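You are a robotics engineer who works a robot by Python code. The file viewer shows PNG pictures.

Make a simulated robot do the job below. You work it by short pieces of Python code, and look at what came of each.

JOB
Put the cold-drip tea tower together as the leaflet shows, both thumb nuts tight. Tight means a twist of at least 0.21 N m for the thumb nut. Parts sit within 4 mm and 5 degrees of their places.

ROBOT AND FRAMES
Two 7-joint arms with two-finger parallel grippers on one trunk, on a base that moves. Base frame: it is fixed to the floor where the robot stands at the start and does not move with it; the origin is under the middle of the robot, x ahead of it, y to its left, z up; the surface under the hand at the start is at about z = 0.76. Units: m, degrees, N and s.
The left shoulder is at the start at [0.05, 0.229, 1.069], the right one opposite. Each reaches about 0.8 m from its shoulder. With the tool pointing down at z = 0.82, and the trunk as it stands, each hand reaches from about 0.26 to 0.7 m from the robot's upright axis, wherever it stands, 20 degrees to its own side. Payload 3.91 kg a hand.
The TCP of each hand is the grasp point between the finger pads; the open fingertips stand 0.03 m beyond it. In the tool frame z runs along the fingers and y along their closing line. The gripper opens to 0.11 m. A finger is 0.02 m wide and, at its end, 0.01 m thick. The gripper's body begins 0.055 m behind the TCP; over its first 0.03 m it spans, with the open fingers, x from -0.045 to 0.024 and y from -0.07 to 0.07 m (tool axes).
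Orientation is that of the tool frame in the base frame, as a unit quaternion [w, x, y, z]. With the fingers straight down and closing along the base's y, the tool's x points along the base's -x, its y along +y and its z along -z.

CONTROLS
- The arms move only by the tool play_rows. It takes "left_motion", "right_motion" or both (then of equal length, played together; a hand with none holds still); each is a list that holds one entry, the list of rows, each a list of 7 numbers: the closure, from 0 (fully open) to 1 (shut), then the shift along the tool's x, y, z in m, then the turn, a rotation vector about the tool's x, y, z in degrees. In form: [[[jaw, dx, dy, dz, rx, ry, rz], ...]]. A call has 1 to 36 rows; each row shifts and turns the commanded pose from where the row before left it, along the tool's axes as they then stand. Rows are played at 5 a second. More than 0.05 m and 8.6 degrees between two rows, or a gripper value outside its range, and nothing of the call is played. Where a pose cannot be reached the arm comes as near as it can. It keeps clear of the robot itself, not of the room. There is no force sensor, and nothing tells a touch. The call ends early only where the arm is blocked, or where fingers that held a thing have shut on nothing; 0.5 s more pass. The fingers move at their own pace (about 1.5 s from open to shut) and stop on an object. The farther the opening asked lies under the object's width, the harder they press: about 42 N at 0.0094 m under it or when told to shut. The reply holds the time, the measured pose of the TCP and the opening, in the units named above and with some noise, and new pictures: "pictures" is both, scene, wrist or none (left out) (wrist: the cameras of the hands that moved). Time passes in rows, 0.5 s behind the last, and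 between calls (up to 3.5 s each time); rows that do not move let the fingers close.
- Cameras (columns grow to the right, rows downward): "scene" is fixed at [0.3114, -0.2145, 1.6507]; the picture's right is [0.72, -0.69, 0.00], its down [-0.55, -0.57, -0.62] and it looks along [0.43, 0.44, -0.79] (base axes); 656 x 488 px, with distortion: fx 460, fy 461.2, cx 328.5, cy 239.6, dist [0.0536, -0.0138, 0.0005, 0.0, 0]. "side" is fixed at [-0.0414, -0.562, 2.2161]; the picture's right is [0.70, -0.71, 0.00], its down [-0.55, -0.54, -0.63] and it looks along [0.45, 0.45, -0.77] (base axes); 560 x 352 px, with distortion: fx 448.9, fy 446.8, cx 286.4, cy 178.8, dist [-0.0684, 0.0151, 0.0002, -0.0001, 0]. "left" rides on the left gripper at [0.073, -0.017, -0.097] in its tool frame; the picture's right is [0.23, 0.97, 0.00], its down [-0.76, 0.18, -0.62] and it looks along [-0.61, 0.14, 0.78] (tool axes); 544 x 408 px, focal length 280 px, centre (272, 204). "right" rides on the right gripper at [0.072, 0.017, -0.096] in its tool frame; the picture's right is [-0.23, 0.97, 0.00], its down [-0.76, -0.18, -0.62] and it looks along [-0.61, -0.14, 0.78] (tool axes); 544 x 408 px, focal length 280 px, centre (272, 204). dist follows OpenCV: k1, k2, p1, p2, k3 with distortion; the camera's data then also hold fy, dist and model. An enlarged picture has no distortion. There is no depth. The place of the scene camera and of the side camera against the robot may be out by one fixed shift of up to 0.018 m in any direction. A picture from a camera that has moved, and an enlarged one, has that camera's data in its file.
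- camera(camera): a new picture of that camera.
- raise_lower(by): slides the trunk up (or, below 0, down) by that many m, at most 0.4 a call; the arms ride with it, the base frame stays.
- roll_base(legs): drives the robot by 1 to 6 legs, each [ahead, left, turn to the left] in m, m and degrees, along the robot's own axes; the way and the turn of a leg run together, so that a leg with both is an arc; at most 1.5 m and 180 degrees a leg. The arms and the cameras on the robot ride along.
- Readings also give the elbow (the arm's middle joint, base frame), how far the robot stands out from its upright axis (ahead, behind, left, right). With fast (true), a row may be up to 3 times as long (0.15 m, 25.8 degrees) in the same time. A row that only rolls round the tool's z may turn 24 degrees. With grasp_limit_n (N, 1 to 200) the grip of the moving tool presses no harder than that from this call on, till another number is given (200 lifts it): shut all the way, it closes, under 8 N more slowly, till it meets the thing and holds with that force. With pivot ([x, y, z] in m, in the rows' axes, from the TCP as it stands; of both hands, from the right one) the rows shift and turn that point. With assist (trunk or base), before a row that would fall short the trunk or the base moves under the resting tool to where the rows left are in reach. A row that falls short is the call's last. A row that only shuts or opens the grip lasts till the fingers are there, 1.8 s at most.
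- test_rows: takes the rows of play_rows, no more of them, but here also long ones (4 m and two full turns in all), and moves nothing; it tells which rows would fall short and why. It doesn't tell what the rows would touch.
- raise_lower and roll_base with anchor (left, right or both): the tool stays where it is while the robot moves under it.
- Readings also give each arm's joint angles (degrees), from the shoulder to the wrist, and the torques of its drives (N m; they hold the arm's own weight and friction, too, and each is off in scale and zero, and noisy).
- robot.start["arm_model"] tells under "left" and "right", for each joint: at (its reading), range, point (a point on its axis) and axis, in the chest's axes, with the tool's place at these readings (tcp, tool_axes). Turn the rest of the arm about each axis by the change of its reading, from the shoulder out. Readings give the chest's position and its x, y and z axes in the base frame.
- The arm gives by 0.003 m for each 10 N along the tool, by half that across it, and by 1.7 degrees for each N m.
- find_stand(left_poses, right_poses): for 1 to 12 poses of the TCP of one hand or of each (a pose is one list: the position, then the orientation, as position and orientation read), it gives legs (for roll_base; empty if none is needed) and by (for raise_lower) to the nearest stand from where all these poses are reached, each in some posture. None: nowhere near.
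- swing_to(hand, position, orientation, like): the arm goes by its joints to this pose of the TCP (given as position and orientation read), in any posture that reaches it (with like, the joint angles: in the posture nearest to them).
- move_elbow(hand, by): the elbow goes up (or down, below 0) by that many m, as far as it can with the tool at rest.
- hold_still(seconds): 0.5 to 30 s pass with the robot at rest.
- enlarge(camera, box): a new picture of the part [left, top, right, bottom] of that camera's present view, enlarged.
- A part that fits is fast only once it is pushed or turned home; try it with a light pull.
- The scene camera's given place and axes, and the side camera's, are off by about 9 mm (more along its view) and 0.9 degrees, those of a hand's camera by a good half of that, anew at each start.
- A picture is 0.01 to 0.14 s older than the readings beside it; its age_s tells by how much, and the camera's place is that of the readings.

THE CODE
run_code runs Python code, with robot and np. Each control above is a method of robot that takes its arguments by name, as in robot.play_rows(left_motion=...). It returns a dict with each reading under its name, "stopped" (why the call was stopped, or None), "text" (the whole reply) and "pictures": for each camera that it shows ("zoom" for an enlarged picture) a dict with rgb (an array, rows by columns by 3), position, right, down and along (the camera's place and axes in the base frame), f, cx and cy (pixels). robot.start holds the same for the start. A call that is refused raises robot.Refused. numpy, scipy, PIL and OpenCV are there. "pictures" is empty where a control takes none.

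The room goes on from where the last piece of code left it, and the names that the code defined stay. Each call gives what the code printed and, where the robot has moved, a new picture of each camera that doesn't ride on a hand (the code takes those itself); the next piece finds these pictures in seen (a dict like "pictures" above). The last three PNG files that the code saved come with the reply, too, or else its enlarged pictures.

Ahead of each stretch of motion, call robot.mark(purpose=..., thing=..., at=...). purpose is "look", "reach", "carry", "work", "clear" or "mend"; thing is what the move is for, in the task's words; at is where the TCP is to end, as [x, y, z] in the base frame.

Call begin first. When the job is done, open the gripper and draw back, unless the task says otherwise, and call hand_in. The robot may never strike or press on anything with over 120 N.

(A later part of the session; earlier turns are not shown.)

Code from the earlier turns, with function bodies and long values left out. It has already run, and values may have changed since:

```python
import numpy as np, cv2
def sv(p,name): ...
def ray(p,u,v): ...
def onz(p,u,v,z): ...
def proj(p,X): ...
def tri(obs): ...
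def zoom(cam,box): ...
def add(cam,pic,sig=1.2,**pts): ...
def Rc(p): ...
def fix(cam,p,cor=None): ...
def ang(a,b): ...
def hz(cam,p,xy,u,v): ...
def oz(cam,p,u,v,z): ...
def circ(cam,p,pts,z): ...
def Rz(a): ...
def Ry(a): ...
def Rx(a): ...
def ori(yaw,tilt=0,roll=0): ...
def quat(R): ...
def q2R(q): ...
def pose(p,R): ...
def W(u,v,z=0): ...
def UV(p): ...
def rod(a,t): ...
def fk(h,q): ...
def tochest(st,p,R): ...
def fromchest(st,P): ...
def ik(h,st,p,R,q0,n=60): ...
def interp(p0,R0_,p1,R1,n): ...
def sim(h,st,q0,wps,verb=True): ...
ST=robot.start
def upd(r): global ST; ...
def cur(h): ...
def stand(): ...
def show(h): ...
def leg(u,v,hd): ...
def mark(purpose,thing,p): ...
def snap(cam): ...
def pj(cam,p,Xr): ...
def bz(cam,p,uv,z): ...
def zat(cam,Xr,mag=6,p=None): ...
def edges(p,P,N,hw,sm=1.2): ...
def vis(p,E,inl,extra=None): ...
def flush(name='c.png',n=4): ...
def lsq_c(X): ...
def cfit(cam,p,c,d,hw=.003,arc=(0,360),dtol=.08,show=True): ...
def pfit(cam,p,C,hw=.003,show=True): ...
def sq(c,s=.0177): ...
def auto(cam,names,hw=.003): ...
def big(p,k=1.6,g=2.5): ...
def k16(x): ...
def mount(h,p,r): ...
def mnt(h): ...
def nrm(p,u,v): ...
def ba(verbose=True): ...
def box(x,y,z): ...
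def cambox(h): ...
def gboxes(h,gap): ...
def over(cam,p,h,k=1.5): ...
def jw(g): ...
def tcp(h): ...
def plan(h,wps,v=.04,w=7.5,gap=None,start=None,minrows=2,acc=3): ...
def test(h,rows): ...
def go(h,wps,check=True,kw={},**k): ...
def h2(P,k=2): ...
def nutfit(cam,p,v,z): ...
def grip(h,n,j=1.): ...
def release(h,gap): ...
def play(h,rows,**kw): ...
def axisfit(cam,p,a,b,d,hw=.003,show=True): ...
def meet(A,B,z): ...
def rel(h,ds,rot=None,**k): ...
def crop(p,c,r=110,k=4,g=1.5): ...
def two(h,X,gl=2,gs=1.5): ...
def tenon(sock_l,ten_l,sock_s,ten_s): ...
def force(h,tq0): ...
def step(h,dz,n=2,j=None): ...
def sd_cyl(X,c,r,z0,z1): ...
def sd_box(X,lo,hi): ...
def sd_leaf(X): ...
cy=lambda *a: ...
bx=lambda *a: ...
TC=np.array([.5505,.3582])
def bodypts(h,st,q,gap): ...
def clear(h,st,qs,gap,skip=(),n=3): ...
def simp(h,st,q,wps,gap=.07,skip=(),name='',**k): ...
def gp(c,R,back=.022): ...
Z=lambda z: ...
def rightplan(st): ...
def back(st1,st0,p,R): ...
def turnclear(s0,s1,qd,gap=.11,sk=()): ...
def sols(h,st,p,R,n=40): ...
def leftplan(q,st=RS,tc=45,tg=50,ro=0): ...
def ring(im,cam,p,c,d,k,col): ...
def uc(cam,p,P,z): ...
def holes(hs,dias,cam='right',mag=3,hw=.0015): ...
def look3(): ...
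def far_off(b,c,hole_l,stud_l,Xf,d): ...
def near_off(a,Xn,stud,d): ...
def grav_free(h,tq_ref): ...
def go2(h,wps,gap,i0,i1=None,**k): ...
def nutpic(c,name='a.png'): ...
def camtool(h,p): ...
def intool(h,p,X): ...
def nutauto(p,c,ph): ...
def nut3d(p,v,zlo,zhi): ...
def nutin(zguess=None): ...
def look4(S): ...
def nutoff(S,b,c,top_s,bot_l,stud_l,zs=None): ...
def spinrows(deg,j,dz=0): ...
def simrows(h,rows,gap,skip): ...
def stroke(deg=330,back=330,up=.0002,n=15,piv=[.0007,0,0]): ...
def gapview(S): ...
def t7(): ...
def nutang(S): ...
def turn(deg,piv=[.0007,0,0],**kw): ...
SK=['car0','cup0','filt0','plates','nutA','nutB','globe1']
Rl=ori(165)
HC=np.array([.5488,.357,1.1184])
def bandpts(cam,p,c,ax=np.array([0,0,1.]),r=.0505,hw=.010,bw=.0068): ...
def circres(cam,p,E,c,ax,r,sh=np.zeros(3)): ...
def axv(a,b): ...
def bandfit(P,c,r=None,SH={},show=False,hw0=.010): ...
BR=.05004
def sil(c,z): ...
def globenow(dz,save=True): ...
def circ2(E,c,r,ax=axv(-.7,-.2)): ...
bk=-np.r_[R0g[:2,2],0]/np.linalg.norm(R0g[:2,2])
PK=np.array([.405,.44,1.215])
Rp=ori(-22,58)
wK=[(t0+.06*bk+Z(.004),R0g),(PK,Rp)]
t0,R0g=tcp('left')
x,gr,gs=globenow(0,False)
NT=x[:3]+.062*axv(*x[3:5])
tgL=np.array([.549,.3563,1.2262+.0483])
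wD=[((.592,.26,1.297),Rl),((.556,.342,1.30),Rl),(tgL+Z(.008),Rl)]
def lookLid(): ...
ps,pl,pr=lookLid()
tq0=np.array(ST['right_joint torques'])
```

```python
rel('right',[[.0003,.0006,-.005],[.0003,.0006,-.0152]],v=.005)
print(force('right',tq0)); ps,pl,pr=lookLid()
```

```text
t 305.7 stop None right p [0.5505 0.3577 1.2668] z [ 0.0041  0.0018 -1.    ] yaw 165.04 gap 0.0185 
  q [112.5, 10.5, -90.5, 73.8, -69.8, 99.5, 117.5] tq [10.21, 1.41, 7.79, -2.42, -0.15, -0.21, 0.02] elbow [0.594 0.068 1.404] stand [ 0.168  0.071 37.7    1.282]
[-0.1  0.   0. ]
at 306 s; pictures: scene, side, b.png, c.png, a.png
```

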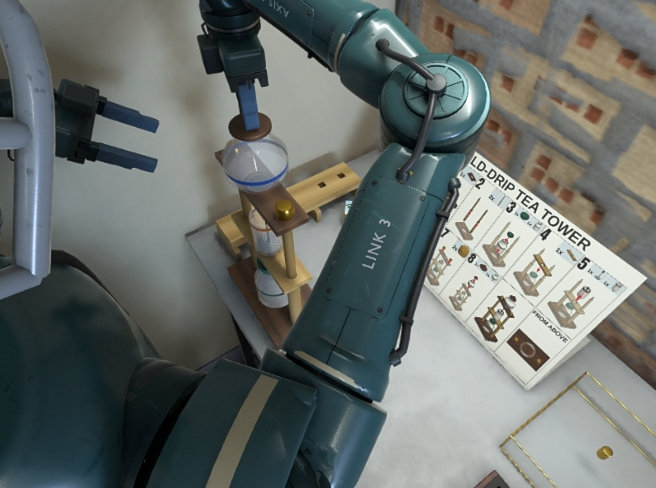

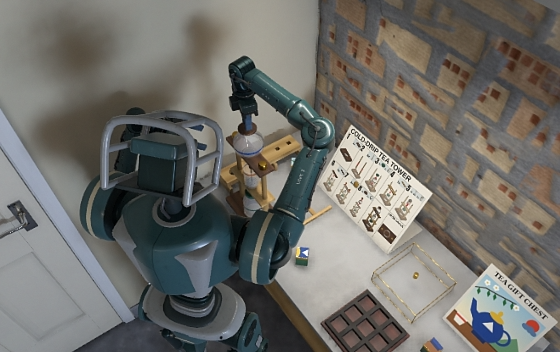

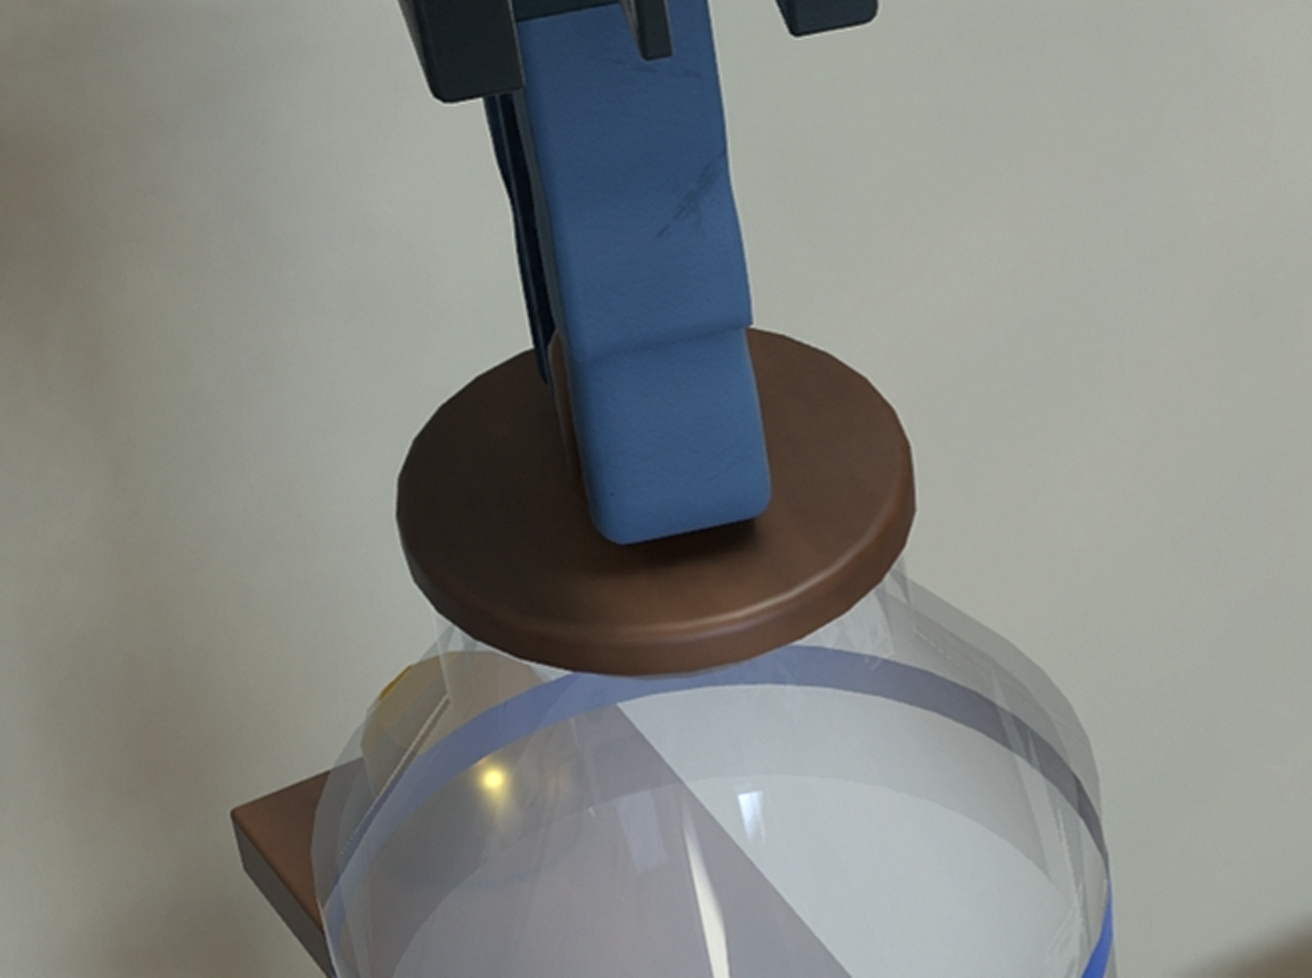

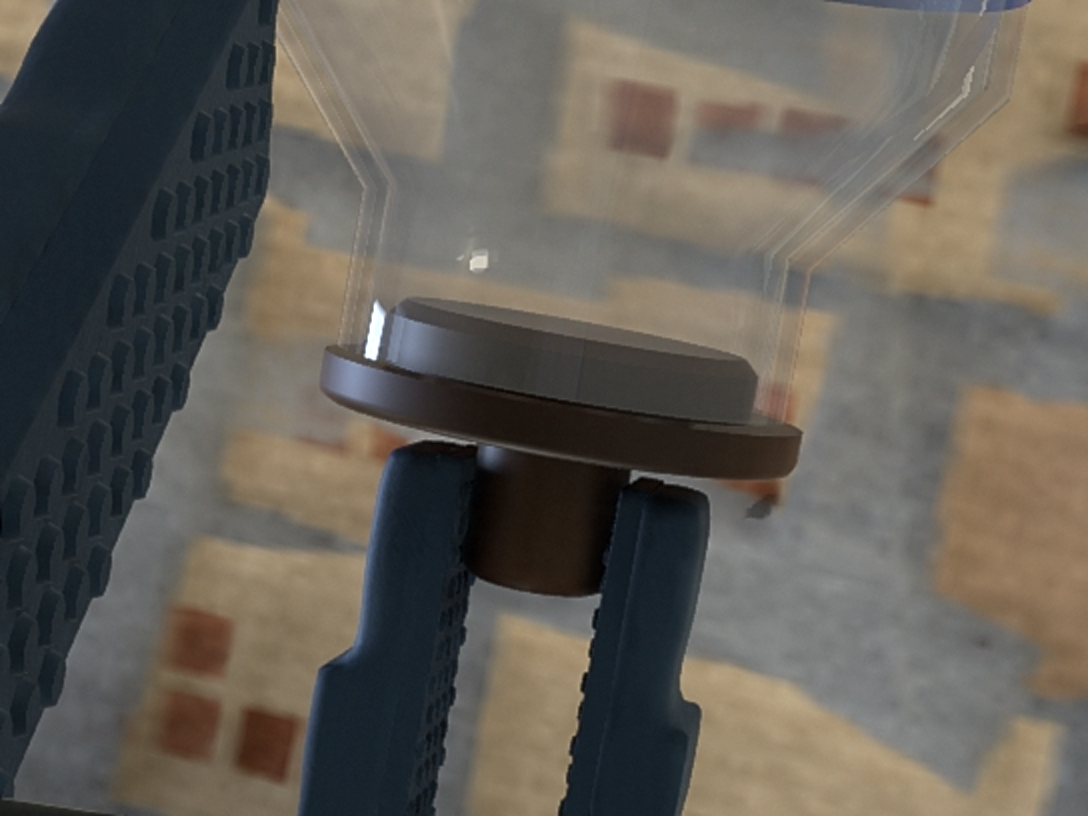

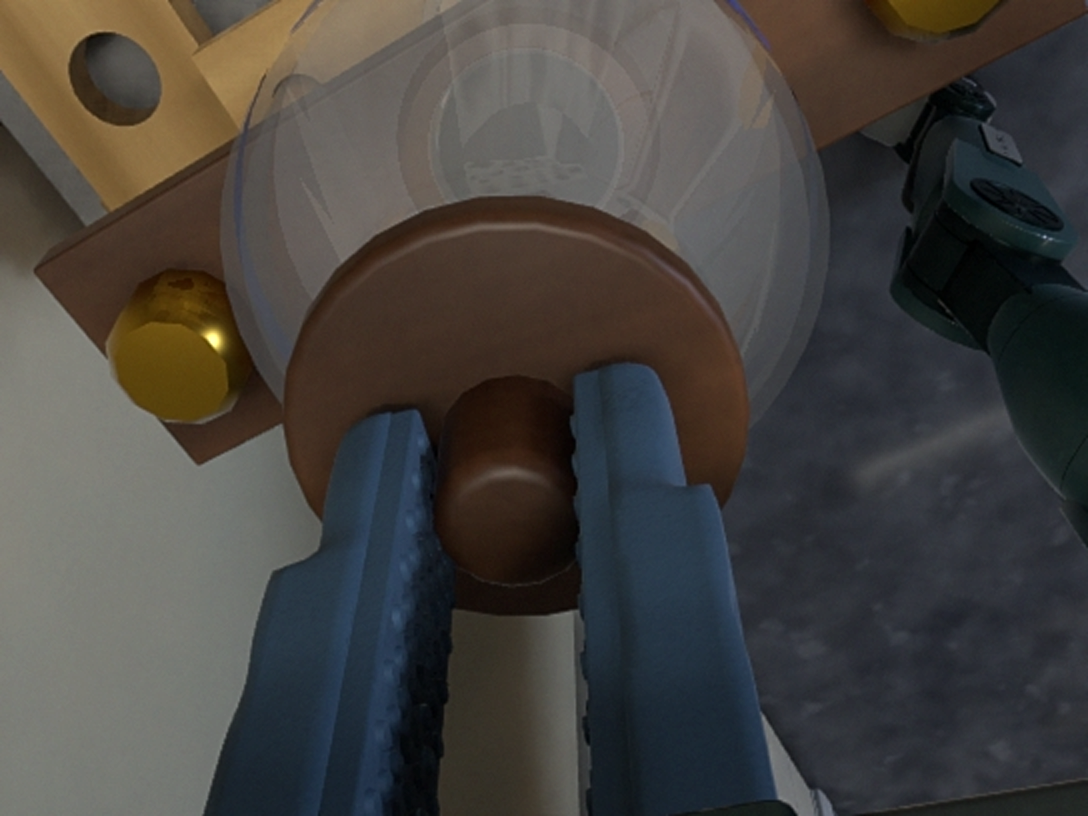

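```python
step('right',-.001)
RK=np.array([.69,.12,1.20])
mark('clear','lid',RK)
release('right',.05)
t0,R0_=tcp('right'); wE=[(t0+Z(.032),R0_),((.60,.26,1.295),R0_),(RK,ori(155))]
simp('right',stand(),np.array(ST['right_joint angles']),wE,.05,['car0','cup0','filt0','plates','nutA','nutB','lid0','globe0'],'out')
go('right',wE,v=.035)
ps=zat('scene',np.r_[TC[:2],1.03],2.0); sv(big(ps,2,1.2),'a.png')
pr=zat('right',np.r_[TC[:2],.93],2.0); sv(np.ascontiguousarray(big(pr,2,1.6)['rgb'][::-1,::-1]) if isinstance(big(pr,2,1.6),dict) else np.ascontiguousarray(np.array(big(pr,2,1.6))[::-1,::-1]),'b.png')
pl=zat('left',np.r_[TC[:2],1.15],1.8); im=big(pl,2,1.3); sv(np.ascontiguousarray(np.array(im['rgb'] if isinstance(im,dict) else im)[::-1,::-1]),'c.png')
```

```text
dz -0.001 z 1.2671 F [-0.1 -0.2  0.1]
gap 0.0504 t 307.0
out     n11 err 0.0001 [109  58 -94 103 -78  99 109] elb [ 0.64 -0.17  1.34] [(0.049, 'globe1', 'finger'), (0.109, 'top', 'finger'), (0.123, 'postR', 'finger')]
t 310.1 stop None right p [0.691  0.1192 1.1988] z [ 0.0003  0.002  -1.    ] yaw 154.83 gap 0.0504 
  q [108.7, 57.9, -94.5, 103.4, -77.6, 98.7, 109.0] tq [7.82, -2.78, 8.17, -1.93, -0.18, -0.19, -0.02] elbow [ 0.638 -0.173  1.337] stand [ 0.168  0.071 37.7    1.282]
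at 310 s; pictures: scene, side, a.png, b.png, c.png
```

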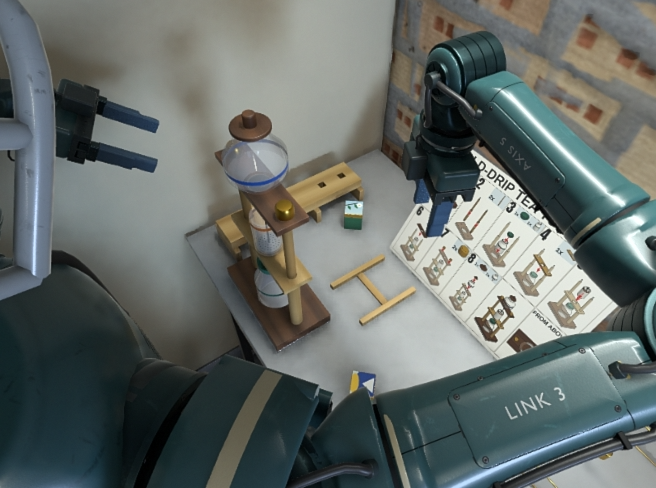

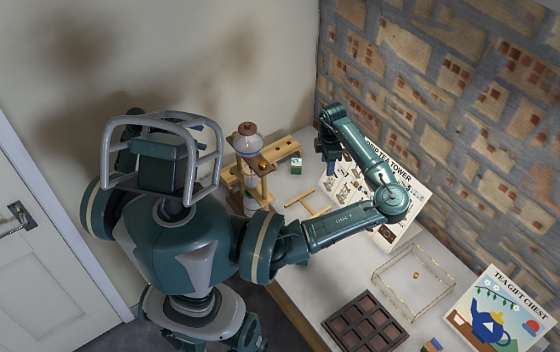

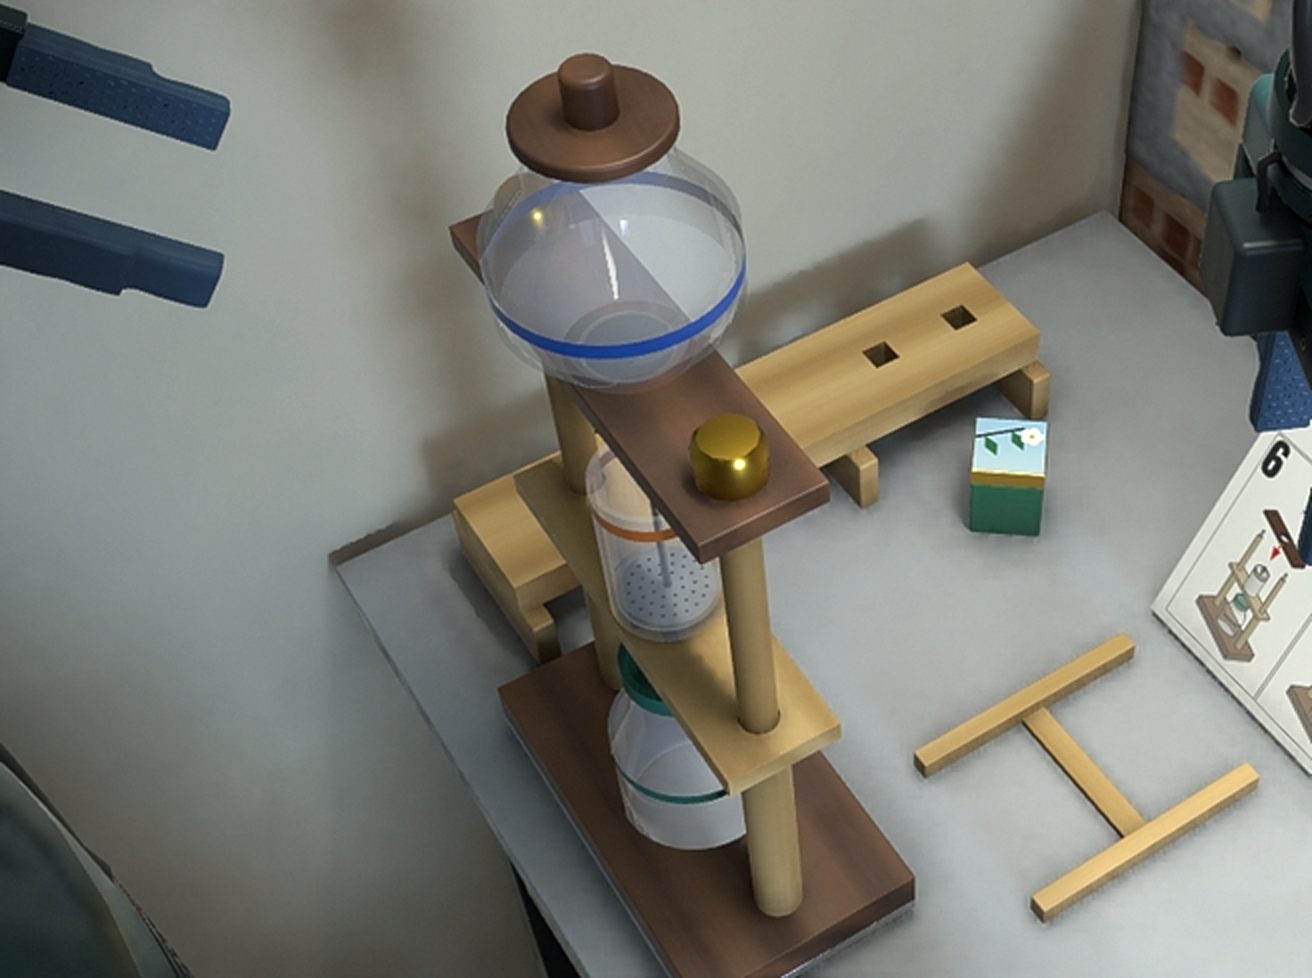

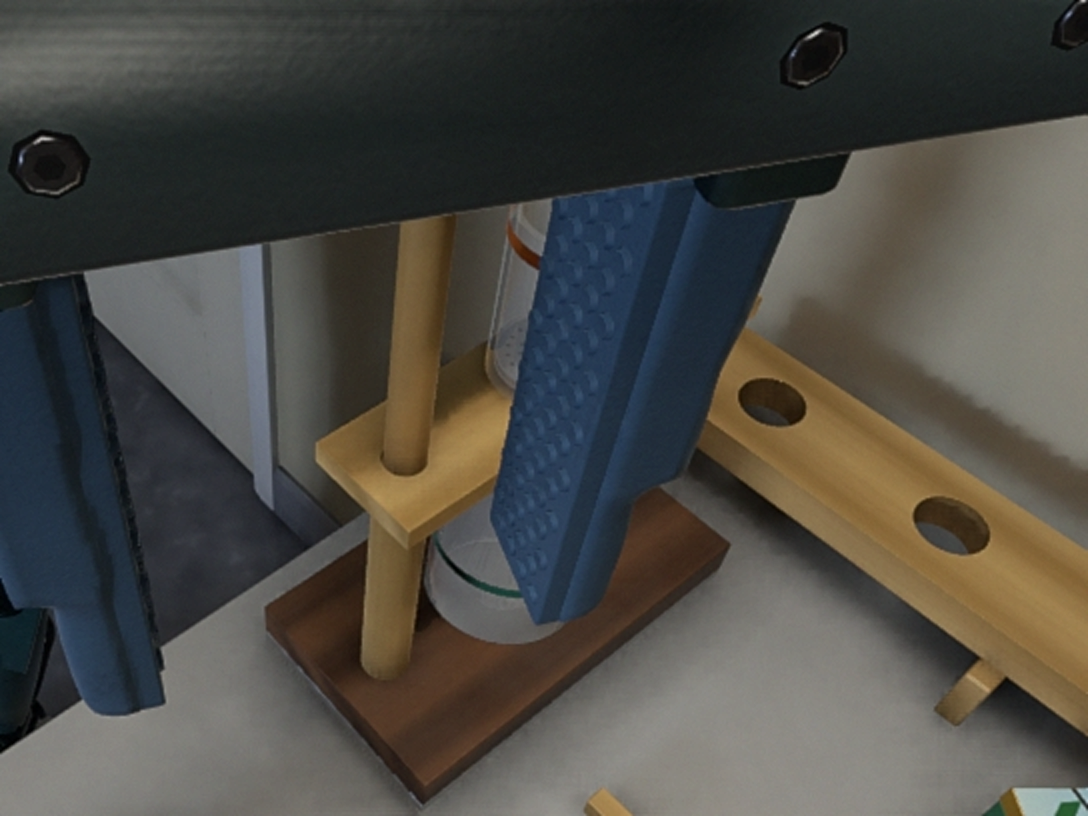

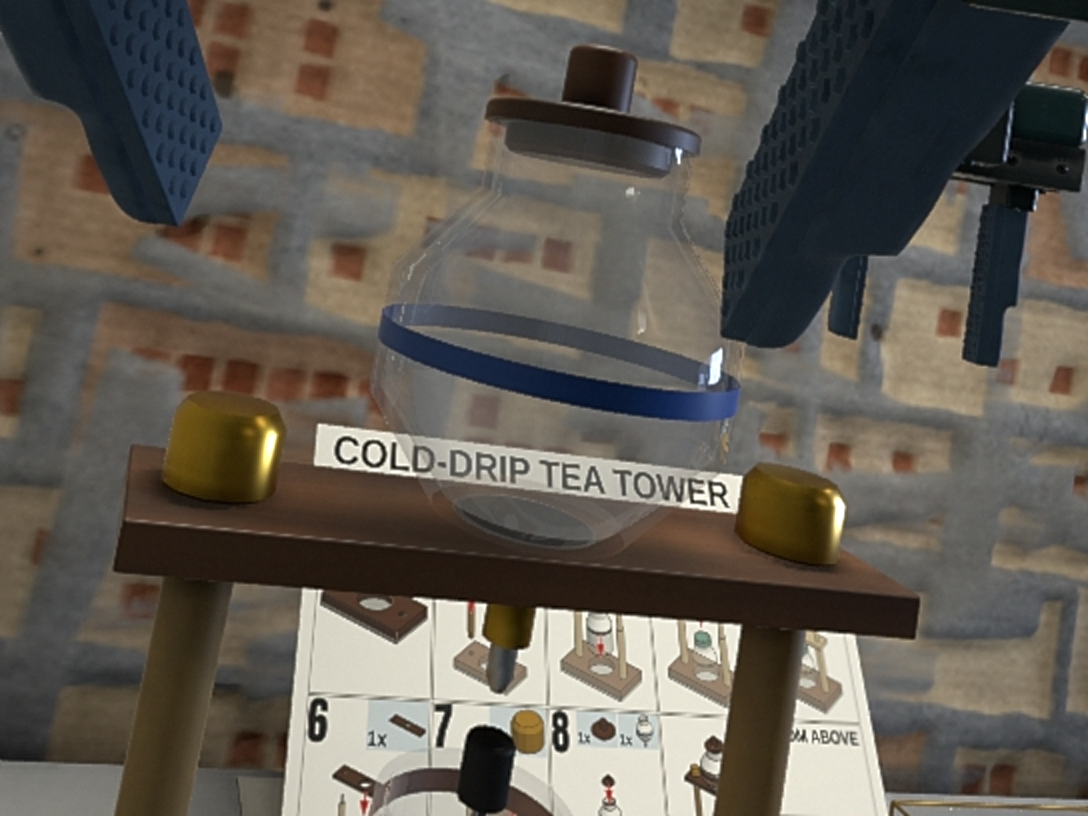

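```python
A=lambda im: np.array(im['rgb'] if isinstance(im,dict) else im)
p1=zat('scene',np.r_[TC[:2],.99],5); p2=zat('scene',np.r_[TC[:2],.84],5)
l1=zat('left',NT+Z(.003),4); l2=zat('left',np.r_[TC[:2],1.06],4)
top=np.hstack([A(big(p1,1,1.25)),A(big(p2,1,1.25))]) if p1['rgb'].shape==p2['rgb'].shape else np.hstack([A(big(p1,1,1.25))[:486,:654],A(big(p2,1,1.25))[:486,:654]])
sv(top,'a.png'); sv(np.ascontiguousarray(np.hstack([A(big(l1,1,1.3))[:406,:542][::-1,::-1],A(big(l2,1,1.3))[:406,:542][::-1,::-1]])),'b.png')
s0=robot.start['pictures']; sn=snap('side'); sc=snap('scene')
r1=np.hstack([s0['scene']['rgb'],sc['rgb']]); r2=np.hstack([s0['side']['rgb'],np.zeros((352,96,3),np.uint8),sn['rgb'],np.zeros((352,96,3),np.uint8)]) if 'side' in s0 else None
sv(np.vstack([r1,r2]) if r2 is not None else r1,'c.png')
gs=zat('scene',HC+Z(.03),5); bandfit({'scene':gs},HC+Z(.045),r=BR,hw0=.004);
```

```text
band [0.5486 0.355  1.165 ] tilt [-0.08 -0.05] r 0.05004 {'scene': 82} med res 0.11
at 310 s; pictures: a.png, b.png, c.png
```

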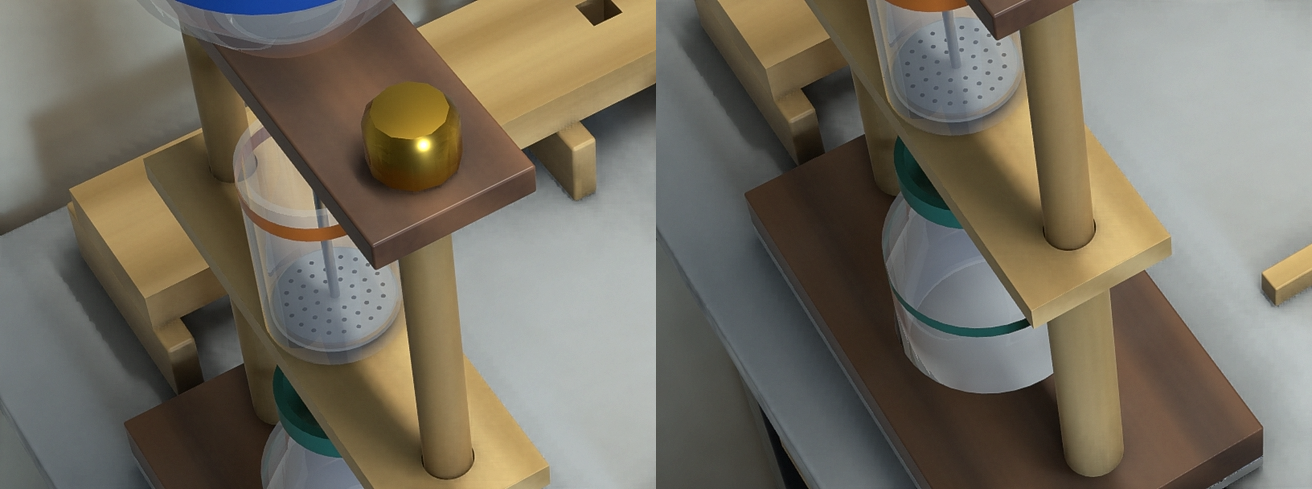

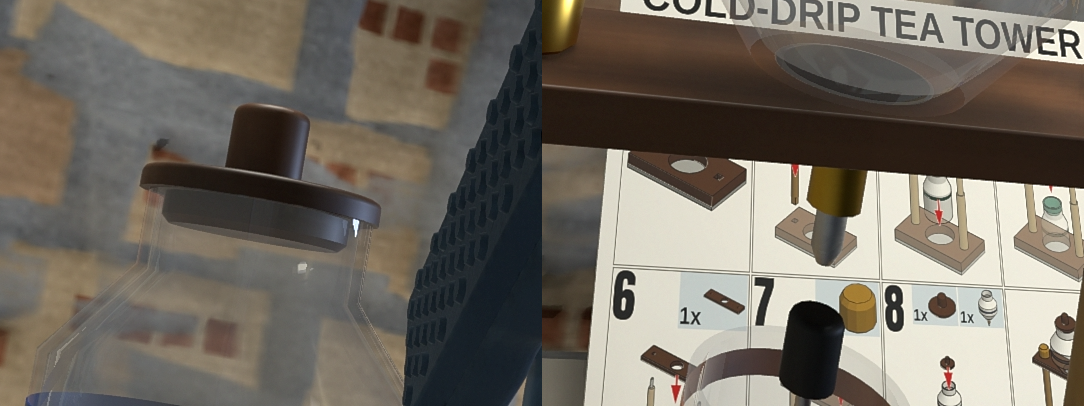

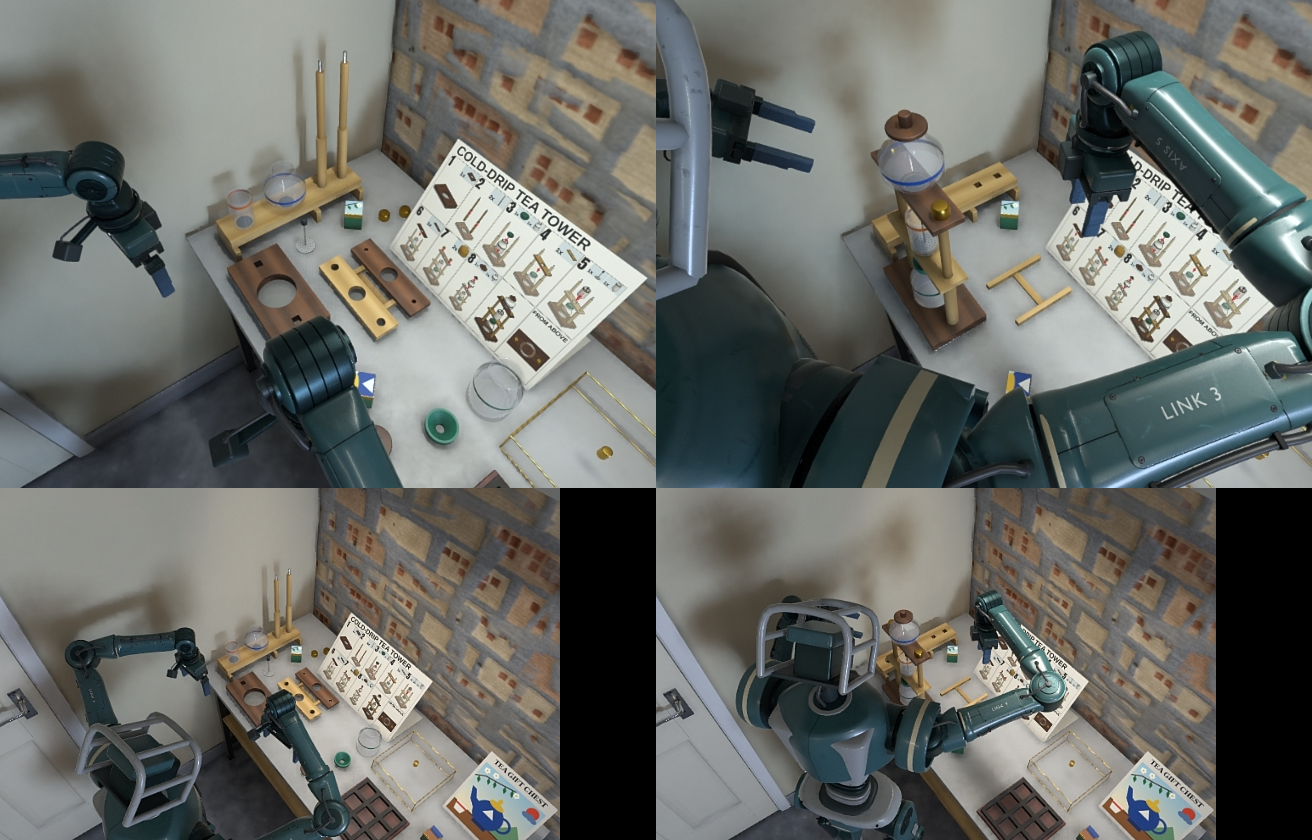

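Request:
hand_in()

```text
Handed in.
```

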